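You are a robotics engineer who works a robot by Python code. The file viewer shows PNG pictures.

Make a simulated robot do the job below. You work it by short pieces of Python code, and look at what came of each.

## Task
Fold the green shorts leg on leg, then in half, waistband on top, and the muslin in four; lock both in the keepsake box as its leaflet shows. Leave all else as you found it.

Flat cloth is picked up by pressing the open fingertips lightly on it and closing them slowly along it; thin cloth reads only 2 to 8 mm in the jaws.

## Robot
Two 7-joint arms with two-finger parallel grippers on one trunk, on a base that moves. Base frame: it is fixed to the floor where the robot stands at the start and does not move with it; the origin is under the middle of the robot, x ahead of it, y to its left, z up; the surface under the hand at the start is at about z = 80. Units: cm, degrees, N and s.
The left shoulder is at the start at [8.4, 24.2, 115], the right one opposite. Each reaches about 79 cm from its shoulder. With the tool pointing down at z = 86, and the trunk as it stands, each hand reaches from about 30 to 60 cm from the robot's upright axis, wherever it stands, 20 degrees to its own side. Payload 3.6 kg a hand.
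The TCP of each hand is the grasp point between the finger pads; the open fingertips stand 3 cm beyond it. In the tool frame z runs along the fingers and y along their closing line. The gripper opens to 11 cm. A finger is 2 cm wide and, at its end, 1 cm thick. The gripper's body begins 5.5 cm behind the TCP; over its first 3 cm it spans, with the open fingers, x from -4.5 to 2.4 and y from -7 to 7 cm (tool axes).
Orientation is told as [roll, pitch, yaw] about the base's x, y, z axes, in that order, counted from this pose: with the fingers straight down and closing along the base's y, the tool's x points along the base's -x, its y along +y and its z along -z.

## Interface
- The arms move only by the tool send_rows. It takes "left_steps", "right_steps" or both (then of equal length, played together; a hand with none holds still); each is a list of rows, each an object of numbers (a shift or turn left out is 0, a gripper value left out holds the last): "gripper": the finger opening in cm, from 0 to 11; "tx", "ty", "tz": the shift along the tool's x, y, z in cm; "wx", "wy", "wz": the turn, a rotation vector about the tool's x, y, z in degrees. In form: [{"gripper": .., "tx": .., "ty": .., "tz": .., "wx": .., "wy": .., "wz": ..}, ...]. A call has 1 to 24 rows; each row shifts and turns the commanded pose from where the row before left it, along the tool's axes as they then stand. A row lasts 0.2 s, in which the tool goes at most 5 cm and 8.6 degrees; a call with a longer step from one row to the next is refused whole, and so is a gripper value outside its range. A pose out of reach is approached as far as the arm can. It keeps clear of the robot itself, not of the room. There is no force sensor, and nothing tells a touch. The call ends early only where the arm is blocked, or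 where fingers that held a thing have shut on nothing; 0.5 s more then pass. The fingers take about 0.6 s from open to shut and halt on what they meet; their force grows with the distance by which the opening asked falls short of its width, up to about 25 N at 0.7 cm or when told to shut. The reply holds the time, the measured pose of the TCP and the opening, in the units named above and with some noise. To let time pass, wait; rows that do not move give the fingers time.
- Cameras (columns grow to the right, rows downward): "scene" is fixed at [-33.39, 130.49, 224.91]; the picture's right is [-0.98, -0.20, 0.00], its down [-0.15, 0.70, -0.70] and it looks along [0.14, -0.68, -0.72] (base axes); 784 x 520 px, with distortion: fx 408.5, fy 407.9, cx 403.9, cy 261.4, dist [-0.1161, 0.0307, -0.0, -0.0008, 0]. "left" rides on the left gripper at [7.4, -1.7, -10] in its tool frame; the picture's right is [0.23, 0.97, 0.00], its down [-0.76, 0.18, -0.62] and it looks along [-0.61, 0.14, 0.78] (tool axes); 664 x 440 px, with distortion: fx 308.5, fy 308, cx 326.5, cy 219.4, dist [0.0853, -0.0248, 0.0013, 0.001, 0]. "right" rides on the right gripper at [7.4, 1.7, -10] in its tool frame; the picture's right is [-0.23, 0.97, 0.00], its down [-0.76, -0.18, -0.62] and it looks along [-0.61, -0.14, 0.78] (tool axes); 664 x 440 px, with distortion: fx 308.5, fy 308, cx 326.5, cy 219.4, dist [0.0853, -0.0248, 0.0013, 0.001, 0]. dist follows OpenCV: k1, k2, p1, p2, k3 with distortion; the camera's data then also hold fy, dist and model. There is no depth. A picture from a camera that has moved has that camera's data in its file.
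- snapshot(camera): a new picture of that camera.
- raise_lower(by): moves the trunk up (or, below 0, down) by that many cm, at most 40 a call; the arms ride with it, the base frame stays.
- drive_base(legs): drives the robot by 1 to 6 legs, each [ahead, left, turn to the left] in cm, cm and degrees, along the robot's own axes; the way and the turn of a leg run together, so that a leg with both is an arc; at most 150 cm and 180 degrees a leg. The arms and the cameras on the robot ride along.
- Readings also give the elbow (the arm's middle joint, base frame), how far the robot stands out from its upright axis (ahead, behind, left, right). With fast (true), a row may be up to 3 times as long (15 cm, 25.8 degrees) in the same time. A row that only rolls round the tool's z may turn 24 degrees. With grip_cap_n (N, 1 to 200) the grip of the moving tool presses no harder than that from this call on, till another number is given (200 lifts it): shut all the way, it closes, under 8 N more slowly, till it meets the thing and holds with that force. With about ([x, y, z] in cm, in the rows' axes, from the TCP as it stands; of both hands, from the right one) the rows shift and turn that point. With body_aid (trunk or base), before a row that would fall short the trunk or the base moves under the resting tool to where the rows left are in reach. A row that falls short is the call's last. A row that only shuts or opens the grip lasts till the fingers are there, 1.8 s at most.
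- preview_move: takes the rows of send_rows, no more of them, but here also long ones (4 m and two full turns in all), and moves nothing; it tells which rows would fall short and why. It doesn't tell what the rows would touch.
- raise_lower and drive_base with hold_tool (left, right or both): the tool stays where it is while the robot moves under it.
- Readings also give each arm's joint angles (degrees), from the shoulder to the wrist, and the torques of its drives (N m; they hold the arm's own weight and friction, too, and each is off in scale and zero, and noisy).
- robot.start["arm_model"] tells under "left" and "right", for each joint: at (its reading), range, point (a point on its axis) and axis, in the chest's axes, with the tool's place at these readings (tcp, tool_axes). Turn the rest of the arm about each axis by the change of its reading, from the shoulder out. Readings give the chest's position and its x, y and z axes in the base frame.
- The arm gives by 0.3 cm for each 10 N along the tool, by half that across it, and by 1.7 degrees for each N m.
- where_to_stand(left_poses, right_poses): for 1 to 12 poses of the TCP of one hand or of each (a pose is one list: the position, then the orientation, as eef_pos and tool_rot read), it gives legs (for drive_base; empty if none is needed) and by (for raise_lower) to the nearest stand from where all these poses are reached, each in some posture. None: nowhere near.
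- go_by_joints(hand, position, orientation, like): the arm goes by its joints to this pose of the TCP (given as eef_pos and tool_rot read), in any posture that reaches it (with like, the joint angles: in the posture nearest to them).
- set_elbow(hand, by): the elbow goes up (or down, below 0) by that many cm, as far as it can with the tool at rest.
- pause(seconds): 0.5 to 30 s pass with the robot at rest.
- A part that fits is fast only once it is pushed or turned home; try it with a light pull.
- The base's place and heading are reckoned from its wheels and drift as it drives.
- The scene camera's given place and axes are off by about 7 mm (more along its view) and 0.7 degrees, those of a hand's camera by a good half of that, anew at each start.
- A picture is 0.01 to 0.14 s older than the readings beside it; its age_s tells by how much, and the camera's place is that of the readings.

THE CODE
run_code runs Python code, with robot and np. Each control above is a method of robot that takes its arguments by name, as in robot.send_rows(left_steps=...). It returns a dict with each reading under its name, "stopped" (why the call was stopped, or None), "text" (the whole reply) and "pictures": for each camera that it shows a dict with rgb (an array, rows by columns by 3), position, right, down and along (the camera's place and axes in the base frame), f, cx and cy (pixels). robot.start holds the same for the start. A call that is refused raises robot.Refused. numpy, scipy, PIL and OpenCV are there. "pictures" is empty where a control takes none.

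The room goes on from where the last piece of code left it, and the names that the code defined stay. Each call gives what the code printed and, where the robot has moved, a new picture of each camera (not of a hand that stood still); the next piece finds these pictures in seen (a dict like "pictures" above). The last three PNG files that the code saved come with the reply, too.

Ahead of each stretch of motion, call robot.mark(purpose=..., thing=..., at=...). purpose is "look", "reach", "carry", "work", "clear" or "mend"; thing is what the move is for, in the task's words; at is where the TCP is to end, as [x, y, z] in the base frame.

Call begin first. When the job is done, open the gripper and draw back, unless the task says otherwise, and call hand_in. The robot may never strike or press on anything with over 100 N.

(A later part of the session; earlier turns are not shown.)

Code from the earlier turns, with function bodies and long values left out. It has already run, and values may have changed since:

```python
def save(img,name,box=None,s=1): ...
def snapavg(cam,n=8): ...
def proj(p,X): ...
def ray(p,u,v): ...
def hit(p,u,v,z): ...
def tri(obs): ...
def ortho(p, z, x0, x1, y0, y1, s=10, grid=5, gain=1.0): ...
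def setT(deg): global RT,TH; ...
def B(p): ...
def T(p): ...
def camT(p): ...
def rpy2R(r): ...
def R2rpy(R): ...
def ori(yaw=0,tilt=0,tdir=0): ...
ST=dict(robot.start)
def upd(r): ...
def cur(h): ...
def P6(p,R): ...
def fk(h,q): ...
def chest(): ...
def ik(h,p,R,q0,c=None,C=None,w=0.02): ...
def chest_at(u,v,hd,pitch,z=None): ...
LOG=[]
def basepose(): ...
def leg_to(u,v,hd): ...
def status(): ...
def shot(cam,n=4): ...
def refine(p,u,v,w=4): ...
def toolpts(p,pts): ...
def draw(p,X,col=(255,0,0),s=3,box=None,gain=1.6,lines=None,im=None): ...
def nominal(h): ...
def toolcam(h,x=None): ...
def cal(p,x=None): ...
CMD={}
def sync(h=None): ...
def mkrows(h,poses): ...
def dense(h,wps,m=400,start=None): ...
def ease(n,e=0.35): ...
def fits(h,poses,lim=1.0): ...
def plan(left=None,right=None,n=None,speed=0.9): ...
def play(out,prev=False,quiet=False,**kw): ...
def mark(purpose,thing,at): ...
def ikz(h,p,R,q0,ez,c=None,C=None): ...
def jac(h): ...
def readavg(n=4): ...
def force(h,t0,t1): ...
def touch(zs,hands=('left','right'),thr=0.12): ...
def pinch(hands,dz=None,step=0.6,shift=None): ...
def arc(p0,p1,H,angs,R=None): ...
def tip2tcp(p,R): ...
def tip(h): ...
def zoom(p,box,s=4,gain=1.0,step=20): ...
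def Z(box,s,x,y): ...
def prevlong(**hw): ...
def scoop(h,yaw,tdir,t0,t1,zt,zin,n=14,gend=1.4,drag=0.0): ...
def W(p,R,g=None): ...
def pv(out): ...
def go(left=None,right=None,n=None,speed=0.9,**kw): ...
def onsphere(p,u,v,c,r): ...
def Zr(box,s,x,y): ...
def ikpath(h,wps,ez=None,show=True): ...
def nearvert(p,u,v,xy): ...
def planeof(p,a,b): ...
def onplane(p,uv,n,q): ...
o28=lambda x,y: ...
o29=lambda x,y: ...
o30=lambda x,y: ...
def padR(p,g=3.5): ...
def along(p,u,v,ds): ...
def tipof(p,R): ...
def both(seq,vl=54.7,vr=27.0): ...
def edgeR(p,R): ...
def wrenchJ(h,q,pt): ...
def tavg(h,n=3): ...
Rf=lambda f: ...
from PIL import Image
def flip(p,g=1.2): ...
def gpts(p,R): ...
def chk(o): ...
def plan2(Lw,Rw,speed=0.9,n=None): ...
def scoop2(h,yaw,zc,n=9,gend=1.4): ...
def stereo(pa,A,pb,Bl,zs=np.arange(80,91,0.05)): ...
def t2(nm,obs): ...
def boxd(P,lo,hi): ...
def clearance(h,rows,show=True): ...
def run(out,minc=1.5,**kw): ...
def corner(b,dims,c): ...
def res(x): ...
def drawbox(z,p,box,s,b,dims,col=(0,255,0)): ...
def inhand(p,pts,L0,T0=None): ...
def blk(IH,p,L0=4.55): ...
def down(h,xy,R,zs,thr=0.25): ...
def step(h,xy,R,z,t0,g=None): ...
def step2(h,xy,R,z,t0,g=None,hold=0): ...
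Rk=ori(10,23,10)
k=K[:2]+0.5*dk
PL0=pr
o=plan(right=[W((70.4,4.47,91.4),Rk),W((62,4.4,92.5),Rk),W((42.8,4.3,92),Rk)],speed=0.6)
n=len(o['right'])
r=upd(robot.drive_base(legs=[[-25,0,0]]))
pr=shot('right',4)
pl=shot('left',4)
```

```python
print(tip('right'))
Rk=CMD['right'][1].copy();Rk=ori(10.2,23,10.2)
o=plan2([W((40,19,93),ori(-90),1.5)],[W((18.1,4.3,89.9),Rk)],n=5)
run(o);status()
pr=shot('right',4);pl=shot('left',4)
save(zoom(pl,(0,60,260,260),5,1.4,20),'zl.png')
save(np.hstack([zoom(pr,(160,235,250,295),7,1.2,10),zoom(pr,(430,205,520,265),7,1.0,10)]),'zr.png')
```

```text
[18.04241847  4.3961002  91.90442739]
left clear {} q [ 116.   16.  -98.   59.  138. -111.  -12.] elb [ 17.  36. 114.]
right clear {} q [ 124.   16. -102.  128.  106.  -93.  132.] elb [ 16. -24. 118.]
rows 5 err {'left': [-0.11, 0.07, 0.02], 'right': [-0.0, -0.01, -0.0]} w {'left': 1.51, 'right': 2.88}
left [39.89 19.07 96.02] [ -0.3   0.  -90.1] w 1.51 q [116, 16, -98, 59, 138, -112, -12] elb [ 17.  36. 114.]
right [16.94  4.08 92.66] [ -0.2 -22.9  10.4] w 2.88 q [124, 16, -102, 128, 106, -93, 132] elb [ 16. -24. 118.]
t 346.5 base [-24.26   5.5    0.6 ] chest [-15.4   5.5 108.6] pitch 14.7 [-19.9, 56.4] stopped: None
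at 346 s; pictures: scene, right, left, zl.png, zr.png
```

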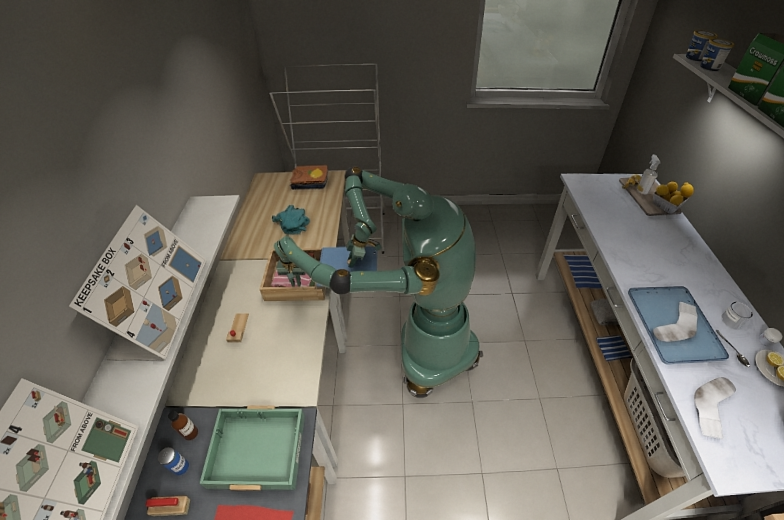

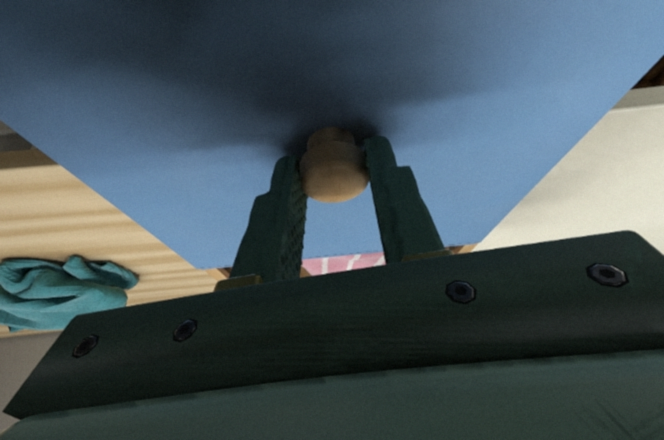

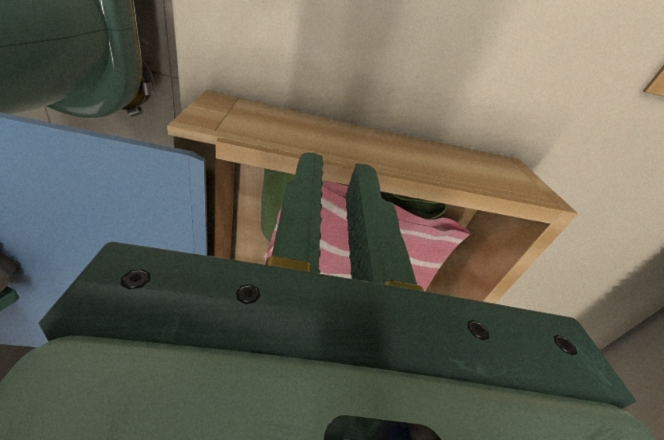

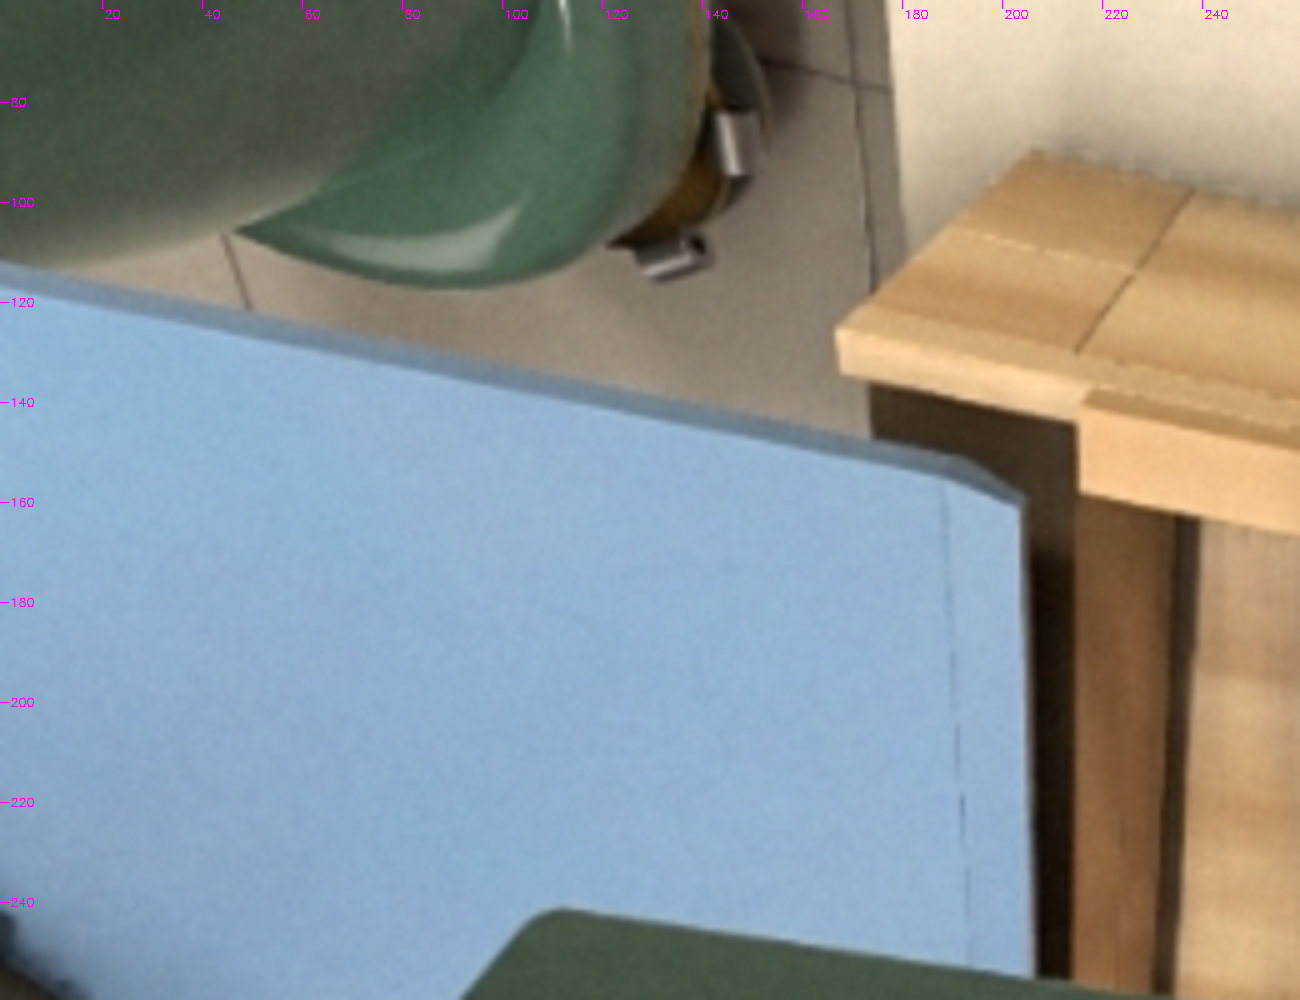

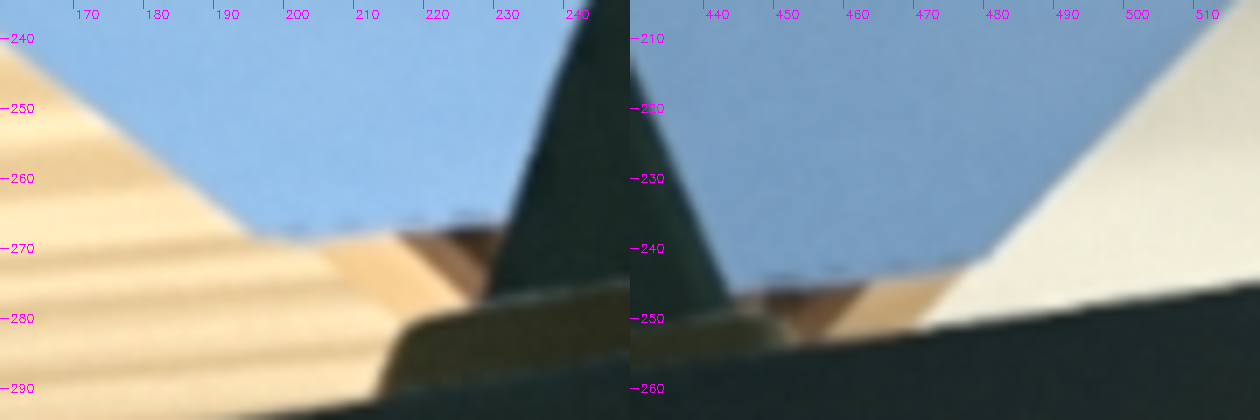

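```python
A,L=cal(pr),cal(pl)
def H(p,pts,z): return np.array([hit(p,*uv,z) for uv in pts])[:,:2]
def ang(P): d=P[-1]-P[0];return round(float(np.degrees(np.arctan2(d[1],d[0]))),2)
for zl in(88.9,89.2):
    r_=H(A,[(0,119.5),(195.5,268.3)],zl);l_=H(A,[(663,54),(481,241.7)],zl)
    print('R lid',zl,r_.round(2).tolist(),l_.round(2).tolist(),ang(r_),ang(l_),'mid',((r_[1]+l_[1])/2).round(2),'w',round(l_[1,1]-r_[1,1],2))
for zb in(87.8,88.1,88.4):
    ro=H(A,[(205,269.5),(216.5,280)],zb);ri=H(A,[(216,267.7),(228,277)],zb);li=H(A,[(463,245.3),(457,254)],zb);lo=H(A,[(478,243),(470,252)],zb)
    print('R lips',zb,ro.round(2).tolist(),ri.round(2).tolist(),li.round(2).tolist(),lo.round(2).tolist(),'mid',round((ro[:,1].mean()+ri[:,1].mean()+li[:,1].mean()+lo[:,1].mean())/4,2))
for zl in(88.9,89.2,89.5):
    e=H(L,[(0,118),(188,155.2)],zl);f=H(L,[(204,161),(206.7,254)],zl);print('L lid',zl,e.round(2).tolist(),ang(e),f.round(2).tolist(),ang(f))
for zb in(87.8,88.1,88.4):
    o_=H(L,[(216,141),(576.5,212.5)],zb);i_=H(L,[(215.5,158),(550,223)],zb);c_=H(L,[(167.5,134.5),(215,144)],zb-0.6);w_=H(L,[(215,160),(214,257)],zb-1.55)
    print('L box',zb,o_.round(2).tolist(),ang(o_),i_.round(2).tolist(),ang(i_),'cheek in',c_.round(2).tolist(),'front in',w_.round(2).tolist(),ang(w_))
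print('foot',H(L,[(206.5,89.5),(518,159)],79.9).round(2))
save(zoom(pl,(470,140,600,250),7,1.3,10),'zl.png')
```

```text
R lid 88.9 [[15.15, -7.76], [31.25, -7.32]] [[14.82, 16.26], [31.14, 16.48]] 1.58 0.77 mid [31.2   4.58] w 23.8
R lid 89.2 [[14.9, -7.42], [30.51, -6.99]] [[14.58, 15.87], [30.4, 16.08]] 1.58 0.77 mid [30.46  4.55] w 23.07
R lips 87.8 [[34.49, -7.87], [37.68, -7.89]] [[34.32, -6.8], [37.14, -6.56]] [[34.36, 16.47], [36.54, 16.64]] [[34.09, 17.74], [36.28, 17.82]] mid 4.94
R lips 88.1 [[33.74, -7.56], [36.84, -7.58]] [[33.57, -6.52], [36.32, -6.29]] [[33.61, 16.11], [35.73, 16.28]] [[33.35, 17.36], [35.48, 17.43]] mid 4.91
R lips 88.4 [[32.98, -7.25], [36.0, -7.27]] [[32.82, -6.23], [35.49, -6.01]] [[32.86, 15.76], [34.92, 15.92]] [[32.61, 16.97], [34.67, 17.04]] mid 4.87
L lid 88.9 [[21.91, 15.82], [31.53, 16.01]] 1.16 [[32.45, 15.85], [32.58, 7.61]] -89.07
L lid 89.2 [[22.19, 16.0], [31.64, 16.2]] 1.16 [[32.54, 16.03], [32.67, 7.94]] -89.07
L lid 89.5 [[22.47, 16.19], [31.75, 16.38]] 1.16 [[32.64, 16.22], [32.77, 8.27]] -89.07
L box 87.8 [[32.84, 16.78], [57.98, 17.17]] 0.89 [[32.82, 15.57], [56.91, 15.92]] 0.82 cheek in [[29.74, 16.15], [32.62, 16.23]] front in [[32.36, 14.47], [32.4, 4.46]] -89.77
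L box 88.1 [[32.93, 16.94], [57.65, 17.32]] 0.89 [[32.9, 15.75], [56.6, 16.09]] 0.82 cheek in [[29.87, 16.31], [32.7, 16.4]] front in [[32.45, 14.65], [32.48, 4.79]] -89.77
L box 88.4 [[33.01, 17.1], [57.32, 17.48]] 0.89 [[32.99, 15.93], [56.29, 16.26]] 0.82 cheek in [[30.0, 16.48], [32.79, 16.56]] front in [[32.53, 14.84], [32.57, 5.13]] -89.77
foot [[29.94 16.87]
 [57.61 17.19]]
at 346 s; pictures: zl.png
```

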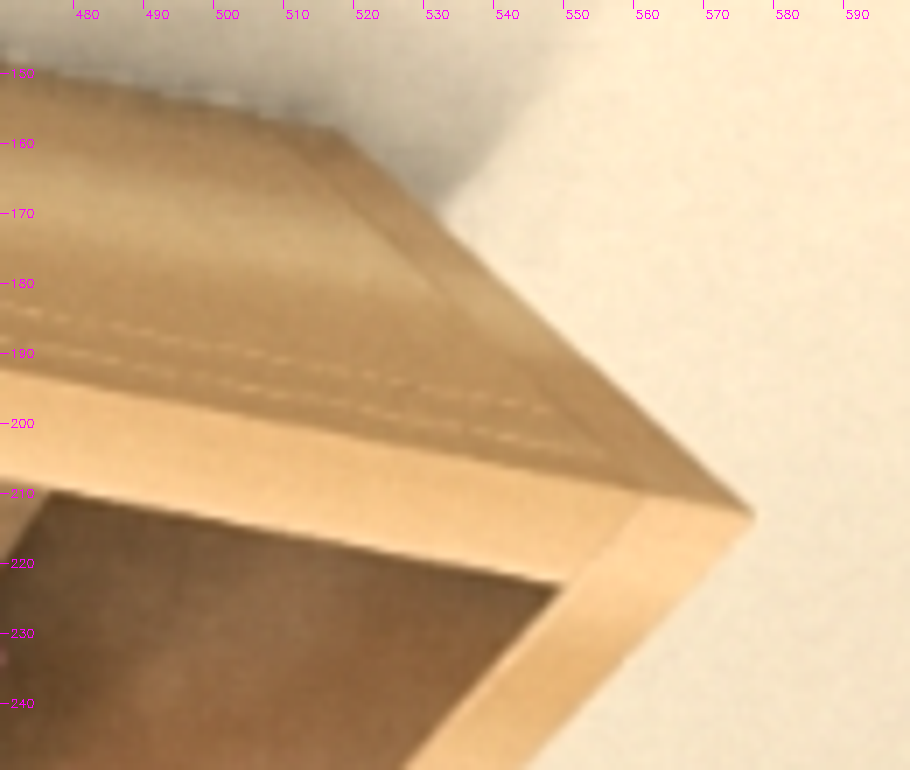

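```python
Rk=ori(9.8,23,9.8)
mark('work','lid',tip2tcp((17.75,4.6,88.3),Rk))
go(right=[W((17.75,4.62,89.3),Rk),W((17.75,4.62,88.35),Rk)],n=4)
print(tipof(*cur('right')))
pr=shot('right',4);pl=shot('left',4)
save(zoom(pl,(130,100,260,200),9,1.6,10),'zl.png')
save(np.hstack([zoom(pr,(160,235,250,295),7,1.2,10),zoom(pr,(430,205,520,265),7,1.0,10)]),'zr.png')
```

```text
right clear {} q [ 123.   15. -104.  128.  103.  -93.  135.] elb [ 16. -24. 117.]
rows 4 err {'right': [-0.07, -0.05, 0.04]} w {'right': 2.88}
[17.69360568  4.56708615 88.39261078]
at 348 s; pictures: scene, right, zl.png, zr.png
```

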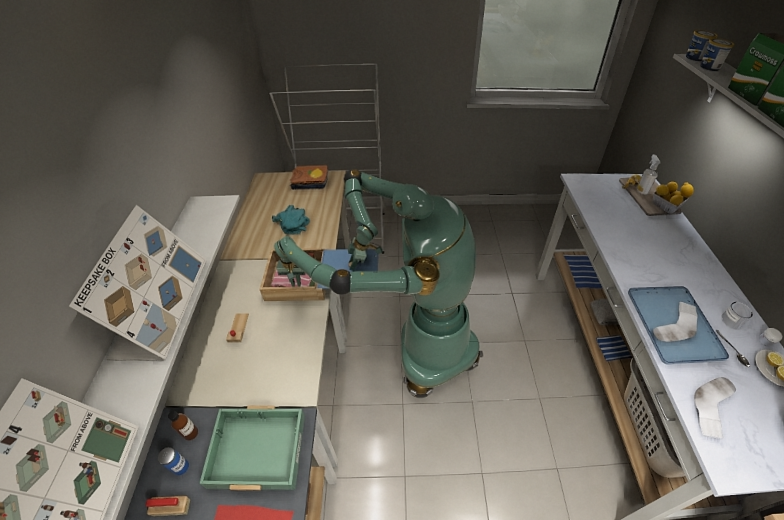

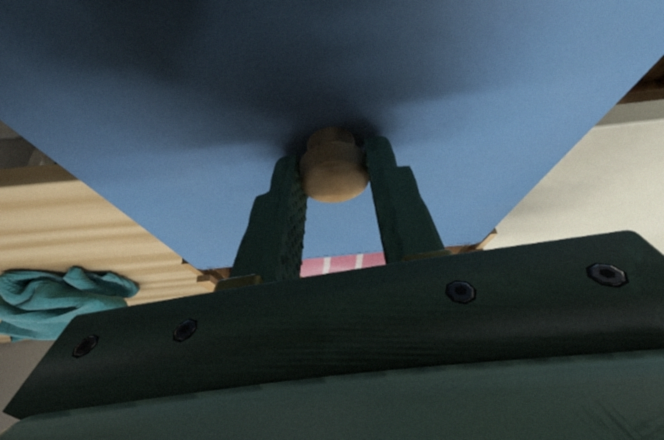

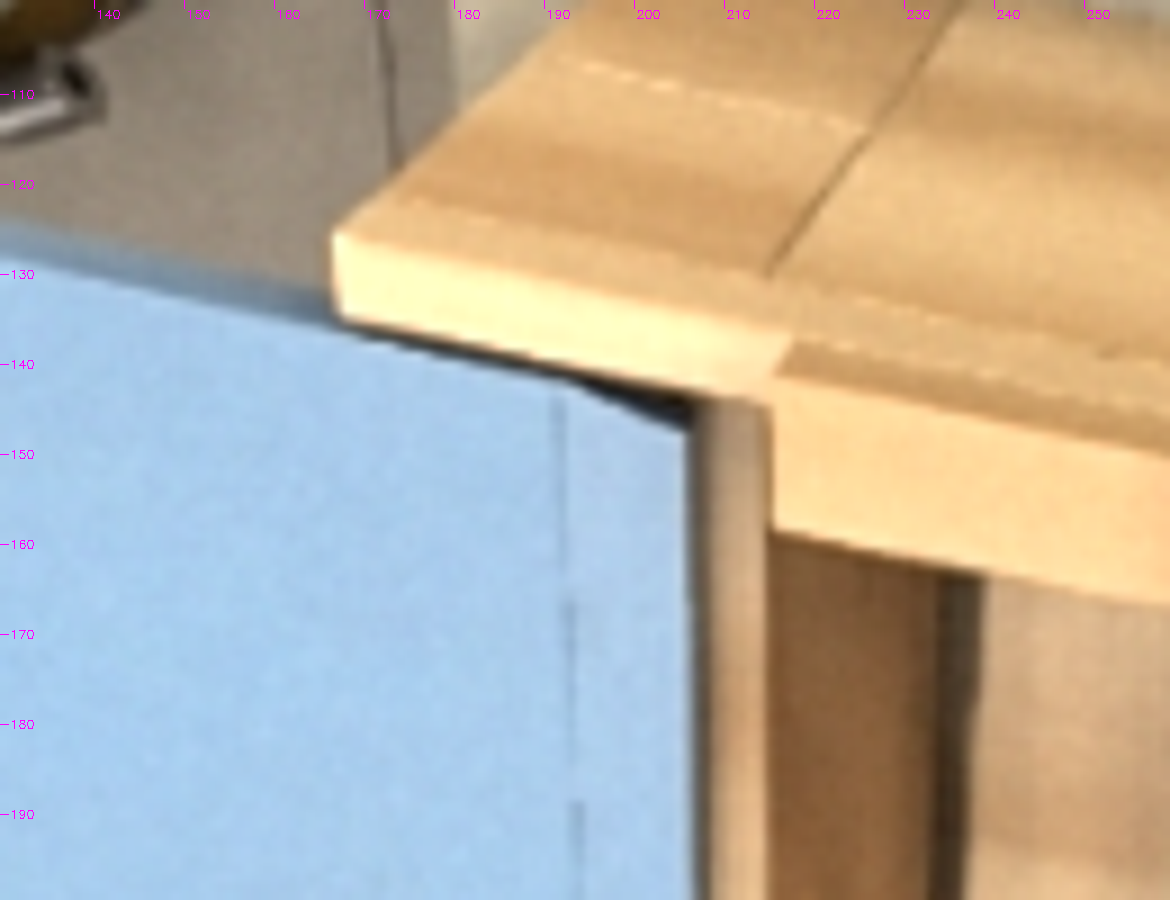

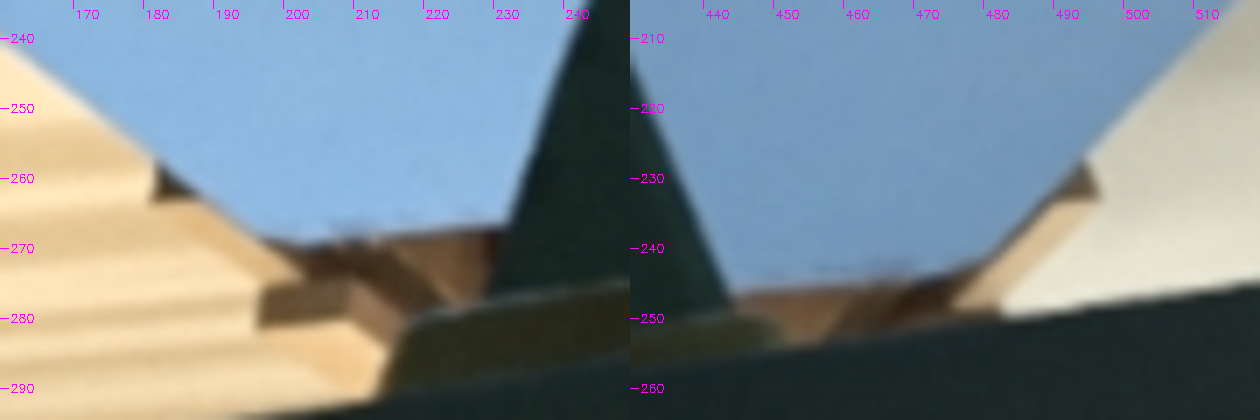

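```python
def lidpx(p):
    im=np.asarray(p['rgb'],float);bl=im[...,2]-im[...,0]
    out=[]
    for x,y0 in((212,268),(335,257),(455,245)):
        col=bl[y0-8:y0+8,x-2:x+3].mean(1);th=(col[:3].mean()+col[-3:].mean())/2;i=np.where(col<th)[0][0]
        out.append(round(y0-8+i-1+(col[i-1]-th)/(col[i-1]-col[i]),2))
    return out
print(lidpx(LOG[-4]),lidpx(pr))
hd=np.radians(0.7)
def S(u,z=88.08,dv=0): return W((u,4.65+dv+(u-17.75)*np.tan(hd),z),Rk)
play({'right':[S(17.75)]});p_=shot('right',3);print(lidpx(p_),tipof(*cur('right')))
t0=np.array(ST['right_joint torques'])
for u in(18.5,19.3,20.5):
    play({'right':[S(u)]},quiet=True);e=cur('right')[0]-CMD['right'][0];print(u,np.round(e,2),np.round(force('right',t0,ST['right_joint torques']),1))
    if np.linalg.norm(e)>0.35: break
pr=shot('right',4);pl=shot('left',4);print(lidpx(pr))
save(zoom(pl,(130,100,290,220),7,1.6,10),'zl.png')
save(np.hstack([zoom(pr,(140,225,250,295),6,1.2,10),zoom(pr,(430,195,540,265),6,1.0,10)]),'zr.png')
```

```text
[np.float64(268.15), np.float64(256.19), np.float64(245.73)] [np.float64(268.16), np.float64(256.11), np.float64(245.42)]
rows 1 err {'right': [0.01, -0.05, 0.08]} w {'right': 2.88}
[np.float64(268.77), np.float64(256.85), np.float64(246.21)] [17.78117557  4.58680844 88.16677386]
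18.5 [-0.01 -0.05  0.05] [-1.1  0.4 -0.2]
19.3 [ 0.02 -0.03 -0.  ] [-1.  -0.6  0. ]
20.5 [-0.01 -0.05  0.04] [-0.7 -0.9 -1.7]
[np.float64(270.88), np.float64(258.88), np.float64(248.5)]
at 350 s; pictures: scene, right, zl.png, zr.png
```

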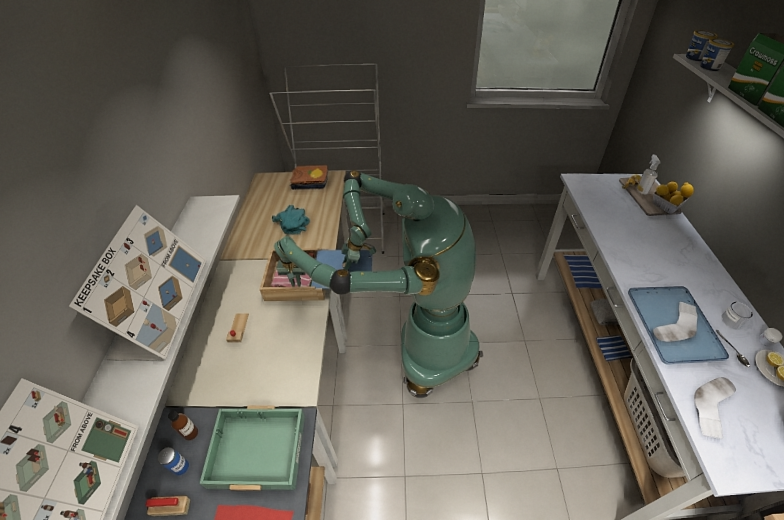

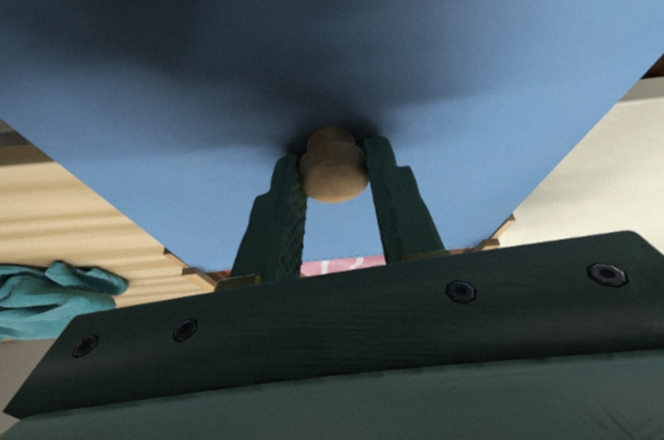

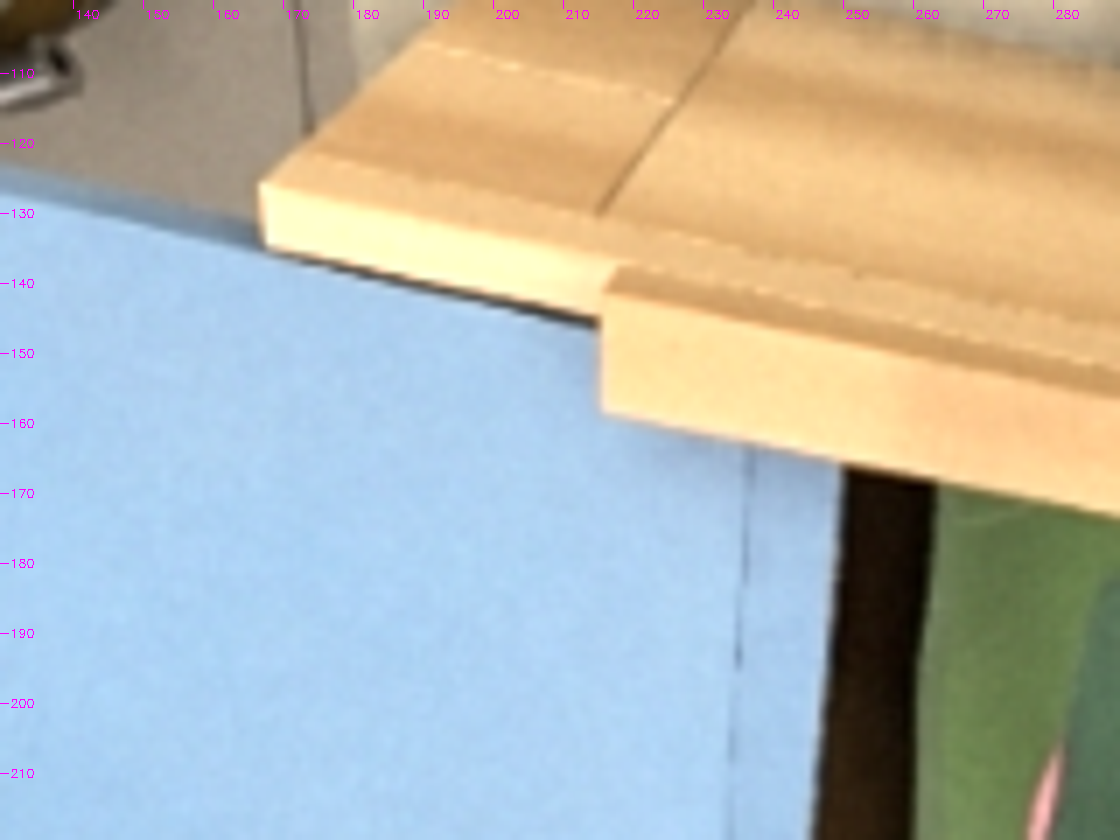

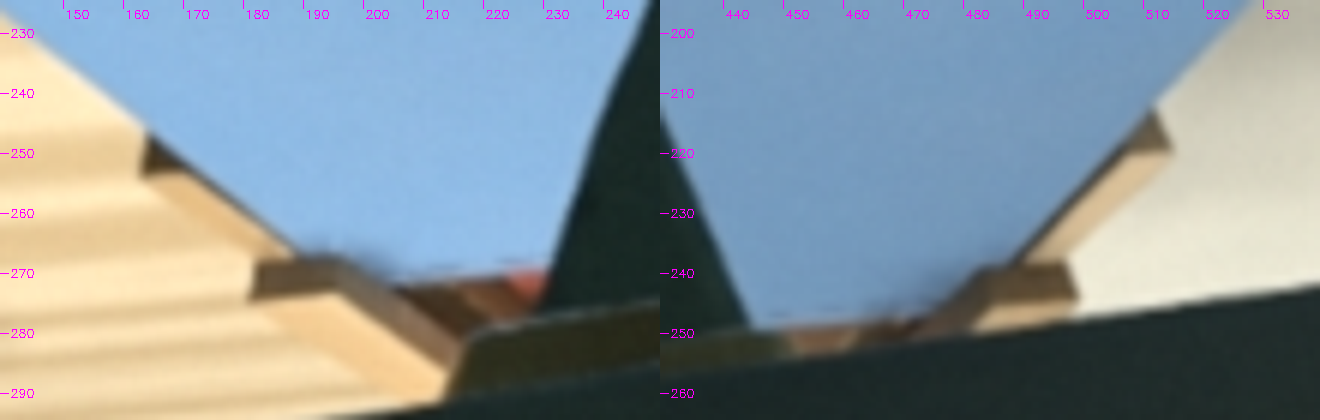

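```python
mark('work','lid',S(42.1,88.35)[0])
o=plan(right=[S(23,88.25),S(30,88.35)],n=6);o['left']=plan(left=[W((43,24.5,94),ori(-90,10,-30),1.5)],n=6)['left']
run(o);e=cur('right')[0]-CMD['right'][0];print(np.round(e,2),np.round(force('right',t0,ST['right_joint torques']),1))
pr=shot('right',3);pl=shot('left',3)
save(zoom(pl,(100,100,560,300),3,1.4,20),'zl.png')
```

```text
right clear {} q [ 116.   17. -101.  105.  102.  -90.  108.] elb [ 17. -25. 113.]
left clear {'boxback': 14.2} q [ 114.   27.  -93.   64.  128. -102.  -21.] elb [ 15.  41. 113.]
rows 6 err {'right': [-0.04, -0.02, -0.01], 'left': [-0.05, 0.05, 0.03]} w {'right': 2.88, 'left': 1.51}
[-0.04 -0.02 -0.01] [-1.5 -1.3 -5.6]
at 352 s; pictures: scene, right, left, zl.png
```

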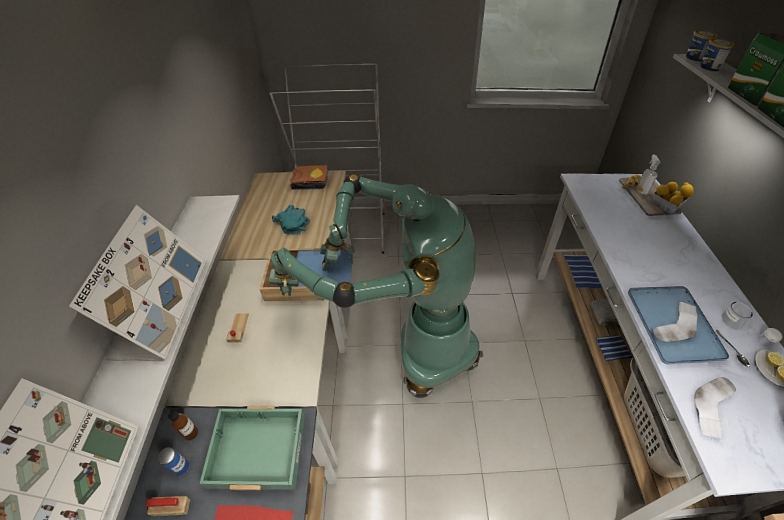

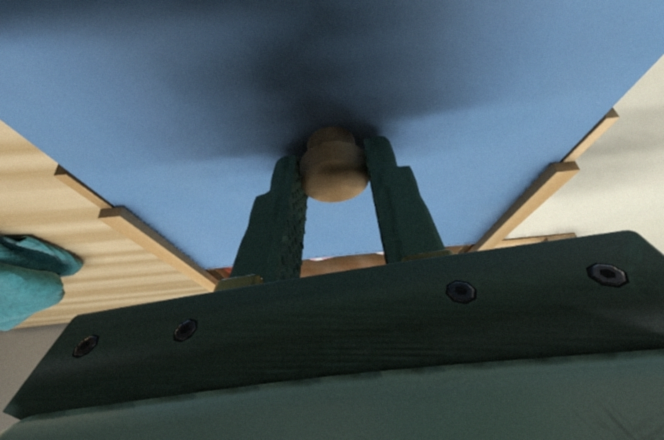

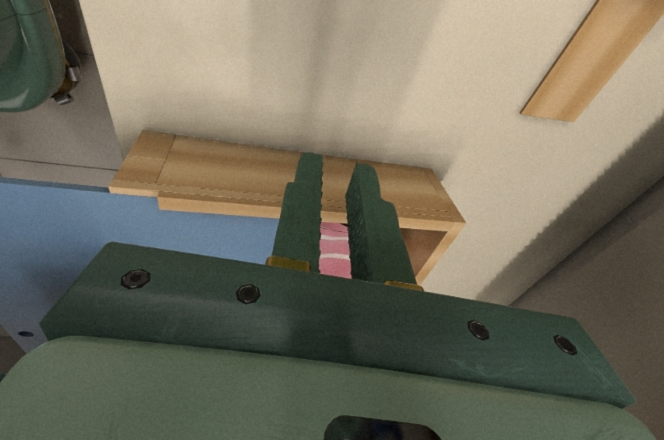

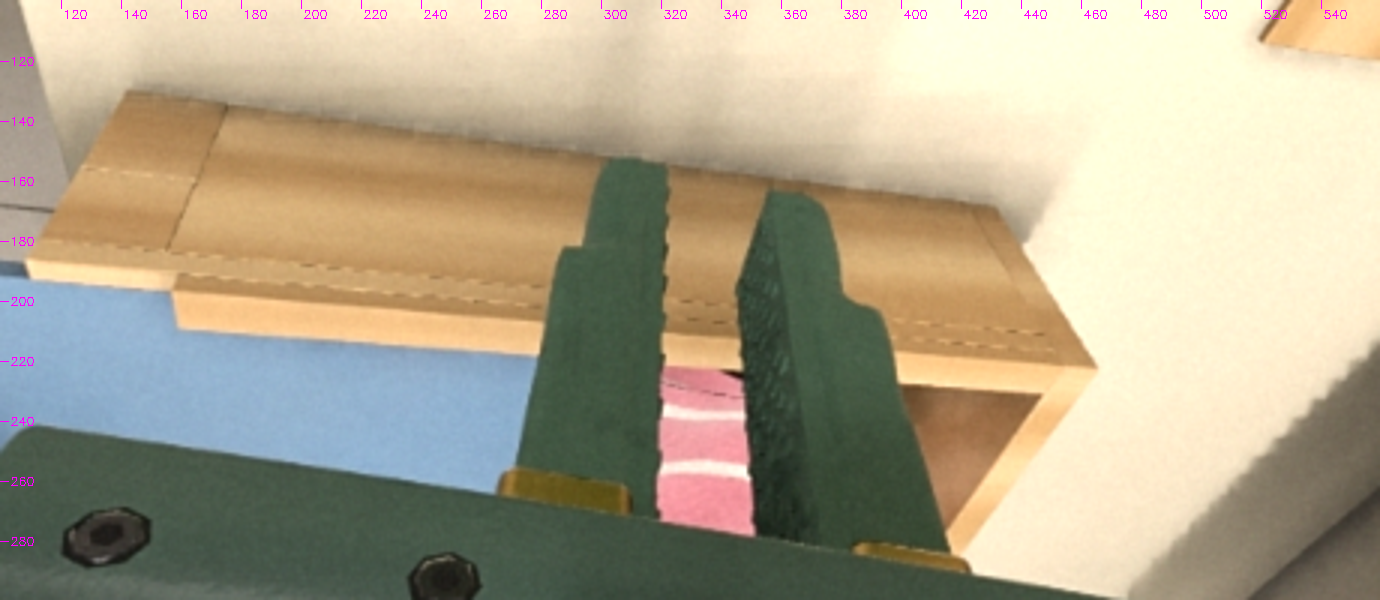

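```python
run(plan(right=[S(39,88.35)],n=5));e=cur('right')[0]-CMD['right'][0];print(np.round(e,2),np.round(force('right',t0,ST['right_joint torques']),1))
pr=shot('right',3);pl2=shot('left',3)
save(np.vstack([zoom(pl,(20,100,560,300),2,1.4,20),zoom(pl2,(20,100,560,300),2,1.4,20)]),'zl.png')
save(zoom(pr,(150,200,520,300),3,1.3,20),'zr.png')
```

```text
right clear {} q [111.  12. -98.  82. 102. -87.  89.] elb [ 18. -22. 111.]
rows 5 err {'right': [0.04, -0.03, 0.03]} w {'right': 2.88}
[ 0.04 -0.03  0.03] [ 0.6  1.  -8.4]
at 354 s; pictures: scene, right, zl.png, zr.png
```

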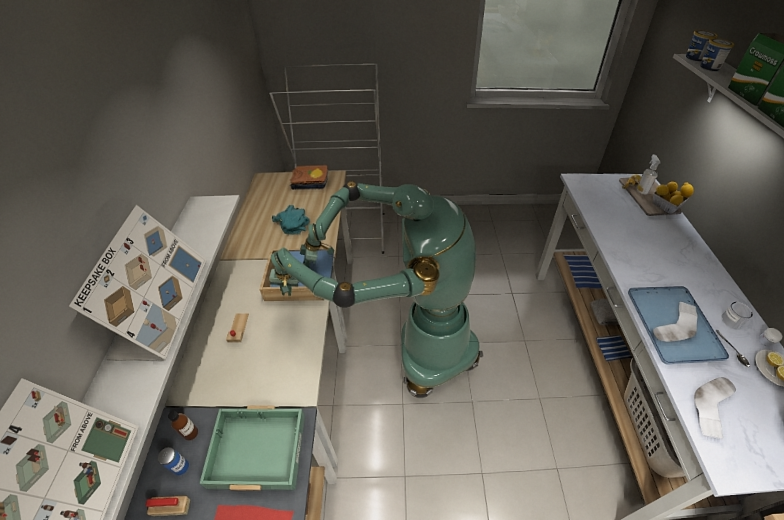

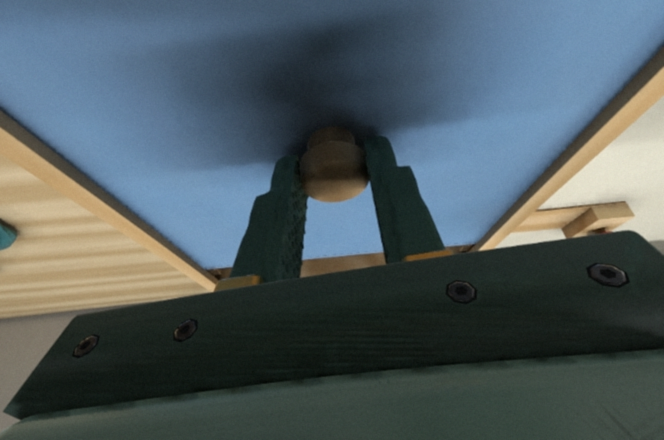

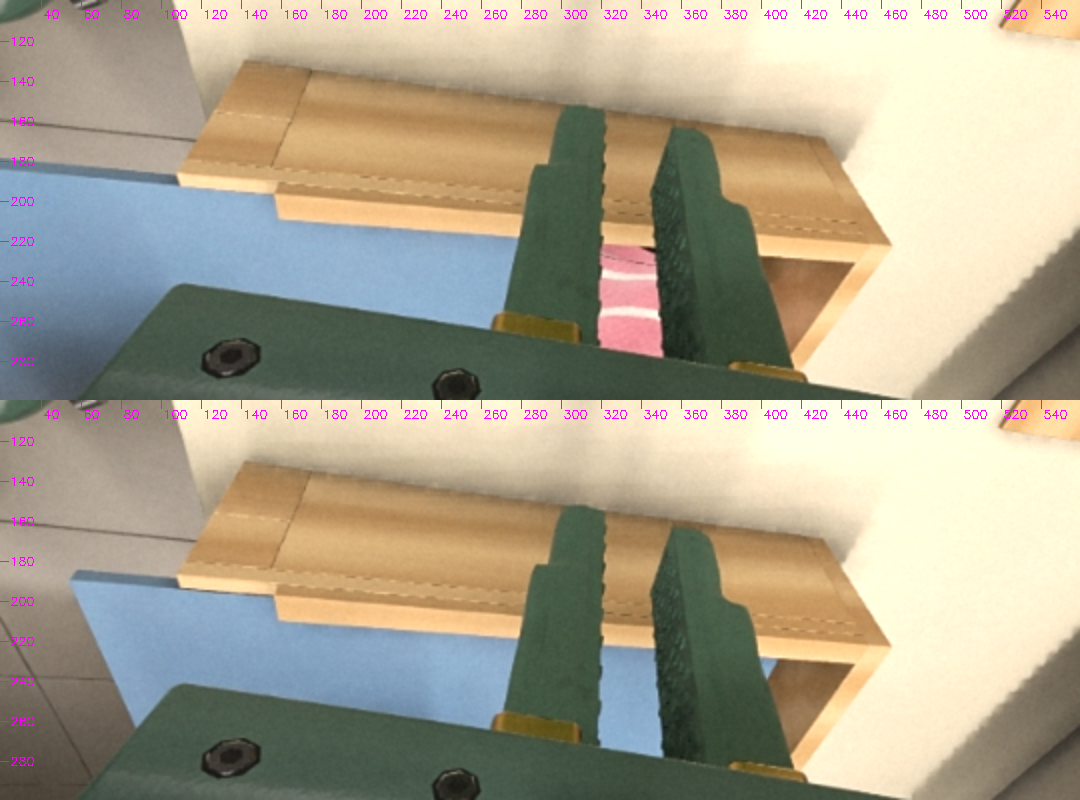

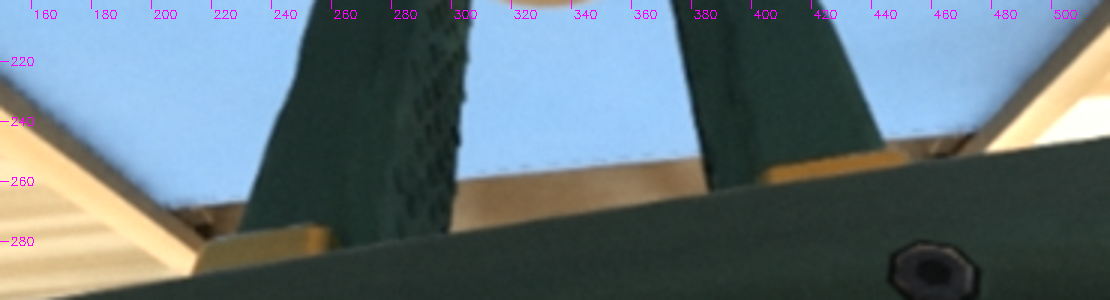

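```python
L=cal(pl2)
a,b=hit(L,54.3,190,87.2),hit(L,108.8,192.5,87.4);print(a,b);rem=b[0]-a[0];print('left to go',rem, 'gap', hit(L,445.5,230.5,88)[0]-hit(L,407.5,229,87.2)[0])
t0=np.array(ST['right_joint torques'])
for u in(39+rem-0.6,39+rem-0.15,39+rem+0.15):
    play({'right':[S(u,88.35)]},quiet=True);e=cur('right')[0]-CMD['right'][0];print(round(u,2),np.round(e,2),np.round(force('right',t0,ST['right_joint torques']),1))
pr=shot('right',3);pl3=shot('left',4)
save(np.vstack([np.hstack([zoom(p,(80,110,190,220),5,1.3,10),zoom(p,(380,160,490,270),5,1.3,10)]) for p in(pl2,pl3)]),'zl.png')
```

```text
[26.67082076 15.67452757 87.2       ] [29.86487726 16.08856974 87.4       ]
left to go 3.19405650730868 gap 3.0837014355824124
41.59 [-0.02  0.05  0.01] [ 1.8  0.8 -1.3]
42.04 [ 0.    0.03 -0.02] [ 0.1 -0.9 -0.7]
42.34 [-0.09 -0.01  0.02] [-2.3 -1.7 -0.4]
at 355 s; pictures: scene, right, zl.png
```

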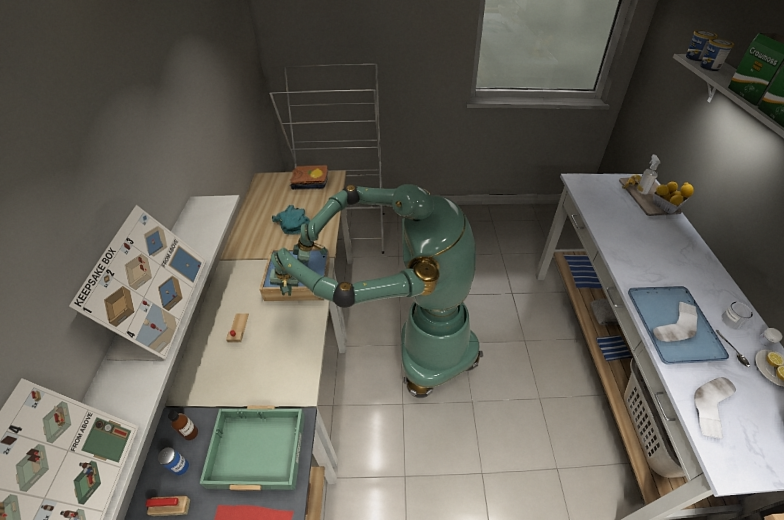

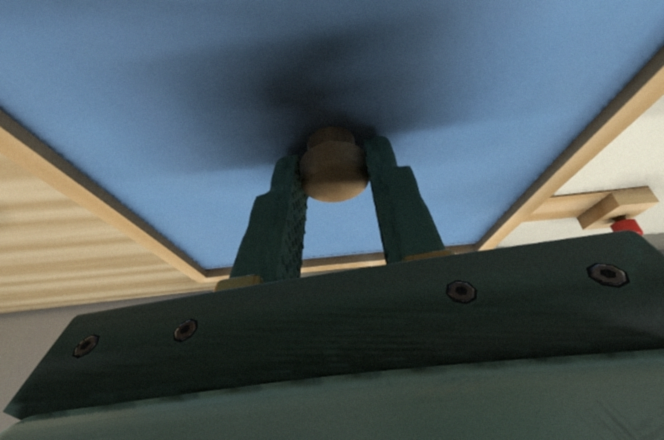

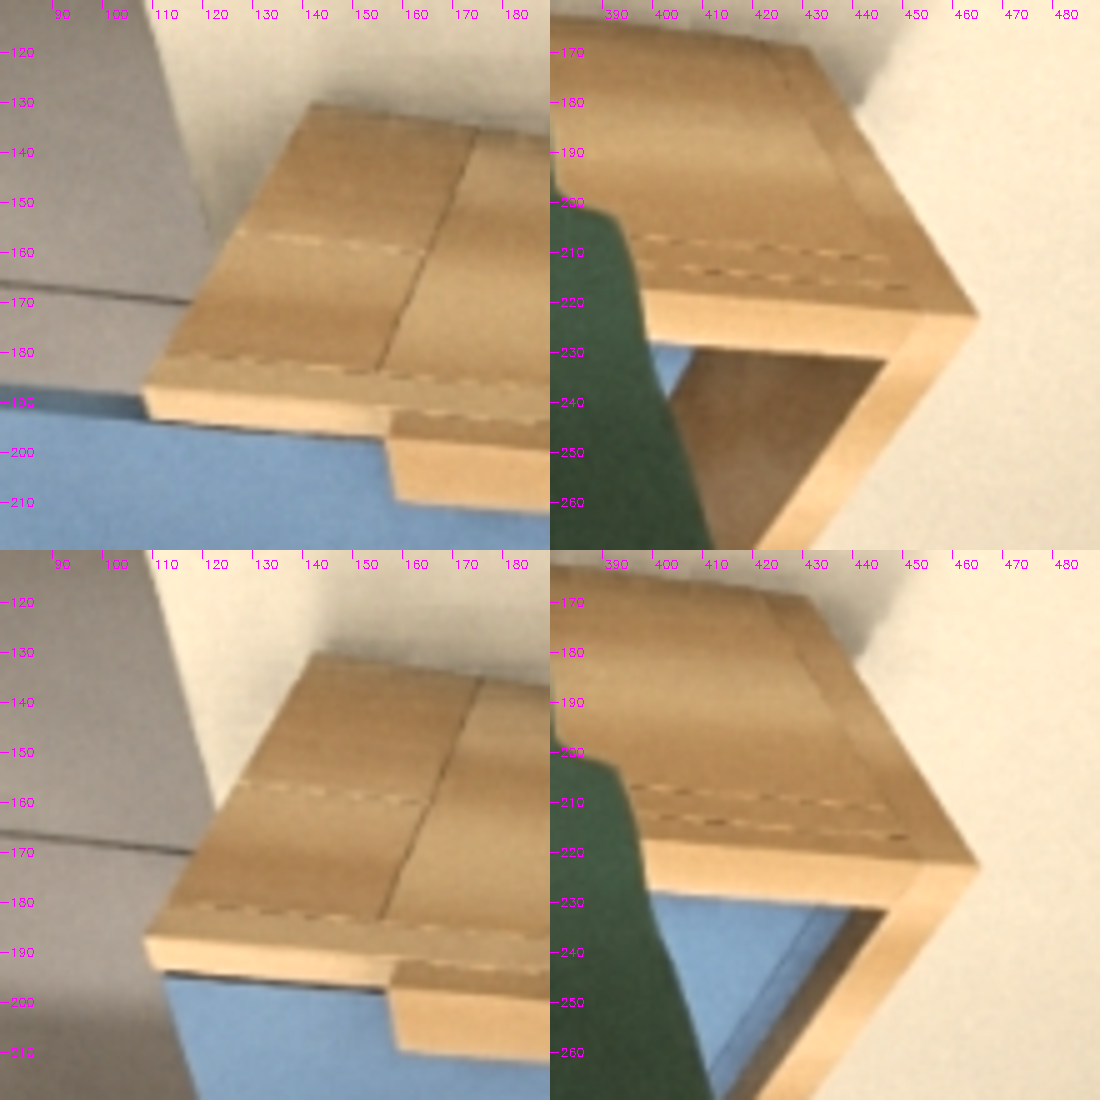

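```python
b0=basepose();print(b0)
def rel(p,bu,bv): return np.array(p,float)-[bu-b0[0],bv-b0[1],0]
for bu,bv in[(-2,5.5),(-3.5,8),(-3.5,5.5)]:
  for yaw in(-90,-45):
    Rv=ori(yaw)
    Lw=[W(rel((60,30,92),bu,bv),ori(-60)),W(rel((65.7,37,88),bu,bv),ori(-45)),W(rel((65.7,37,83.6),bu,bv),ori(-45)),W(rel((65.7,37,88.5),bu,bv),ori(-45)),W(rel((50,25,95),bu,bv),ori(-60)),W(rel((31.5,-2.7,94),bu,bv),Rv),W(rel((31.5,-2.7,88.3),bu,bv),Rv)]
    o=plan(left=Lw);n=len(o['left'])
    rr=plan(right=[W((42,4,93),Rk),W(rel((45,-24,97),bu,bv),ori(45,10,45))],n=14)['right'];o['right']=(rr+[rr[-1]]*n)[:n]
    print(bu,bv,yaw,pv(o))
```

```text
[-24.26482232   5.49934523   0.6       ]
-2 5.5 -90 True
-2 5.5 -45 True
-3.5 8 -90 True
-3.5 8 -45 True
-3.5 5.5 -90 True
-3.5 5.5 -45 True
at 355 s; pictures: scene
```

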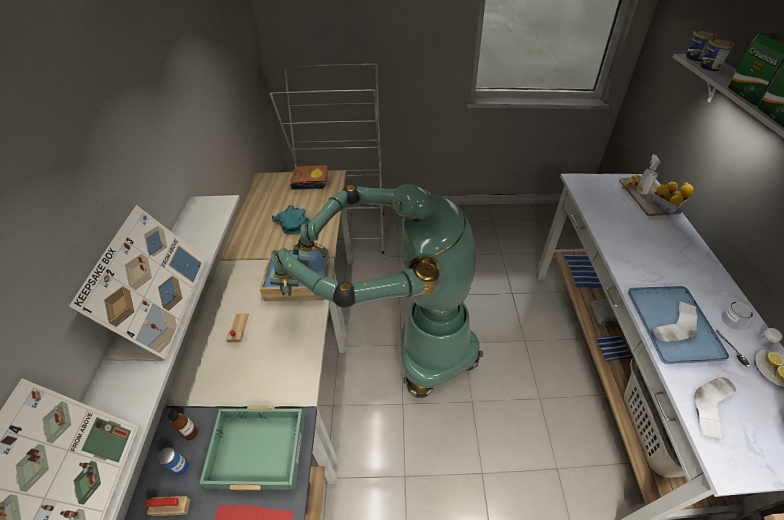

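```python
play({'right':[S(42.55,88.35)]},quiet=True);e=cur('right')[0]-CMD['right'][0];print(np.round(e,2),np.round(force('right',t0,ST['right_joint torques']),1))
pl4=shot('left',4)
s_=S(42.35,88.35)
mark('clear','lid',tip2tcp((35,-3,94),ori(15)))
play({'right':[(s_[0],Rk,0),(s_[0],Rk,4.6),(s_[0],Rk,4.6)]})
o=plan2([W((42,28,92.5),ori(-80,5,-30),2.5),W((41,33,89.3),ori(-60),3.6)],[W((41,4.2,92.5),ori(10,18,10),4.6),W((35,-3,94),ori(15,0,10),5.5)],speed=0.8)
run(o);status()
pr=shot('right',4)
c=proj(cal(pr),np.array([31.3,-2.6,87.2]));print(c)
save(zoom(pr,(int(c[0])-60,max(0,int(c[1])-60),int(c[0])+60,max(0,int(c[1])-60)+120),7,1.2,10),'zr.png')
save(np.vstack([np.hstack([zoom(p,(80,110,190,220),5,1.3,10),zoom(p,(380,160,490,270),5,1.3,10)]) for p in(pl3,pl4)]),'zl.png')
```

```text
[-0.16 -0.03  0.03] [-3.5 -1.1  0.2]
rows 3 err {'right': [0.01, 0.0, 0.04]} w {'right': 4.59}
left clear {} q [ 113.   31. -101.   60.  134. -107.    1.] elb [ 14.  44. 112.]
right clear {'boxback': 12.5} q [ 118.   18.  -96.   74.  139. -112.   77.] elb [ 17. -25. 115.]
rows 6 err {'left': [-0.01, -0.01, 0.03], 'right': [-0.03, -0.0, 0.04]} w {'left': 3.7, 'right': 5.49}
left [40.99 32.99 92.33] [  0.1   0.  -60. ] w 3.7 q [114, 32, -102, 60, 134, -106, 1] elb [ 14.  44. 112.]
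right [34.97 -3.   97.04] [ 0.3  0.  14.9] w 5.49 q [117, 18, -95, 74, 139, -112, 78] elb [ 17. -25. 114.]
t 358.6 base [-24.26   5.5    0.6 ] chest [-15.4   5.5 108.5] pitch 14.7 [-19.9, 56.4] stopped: None
[341.50392396  43.70347944]
at 359 s; pictures: scene, right, left, zr.png, zl.png
```

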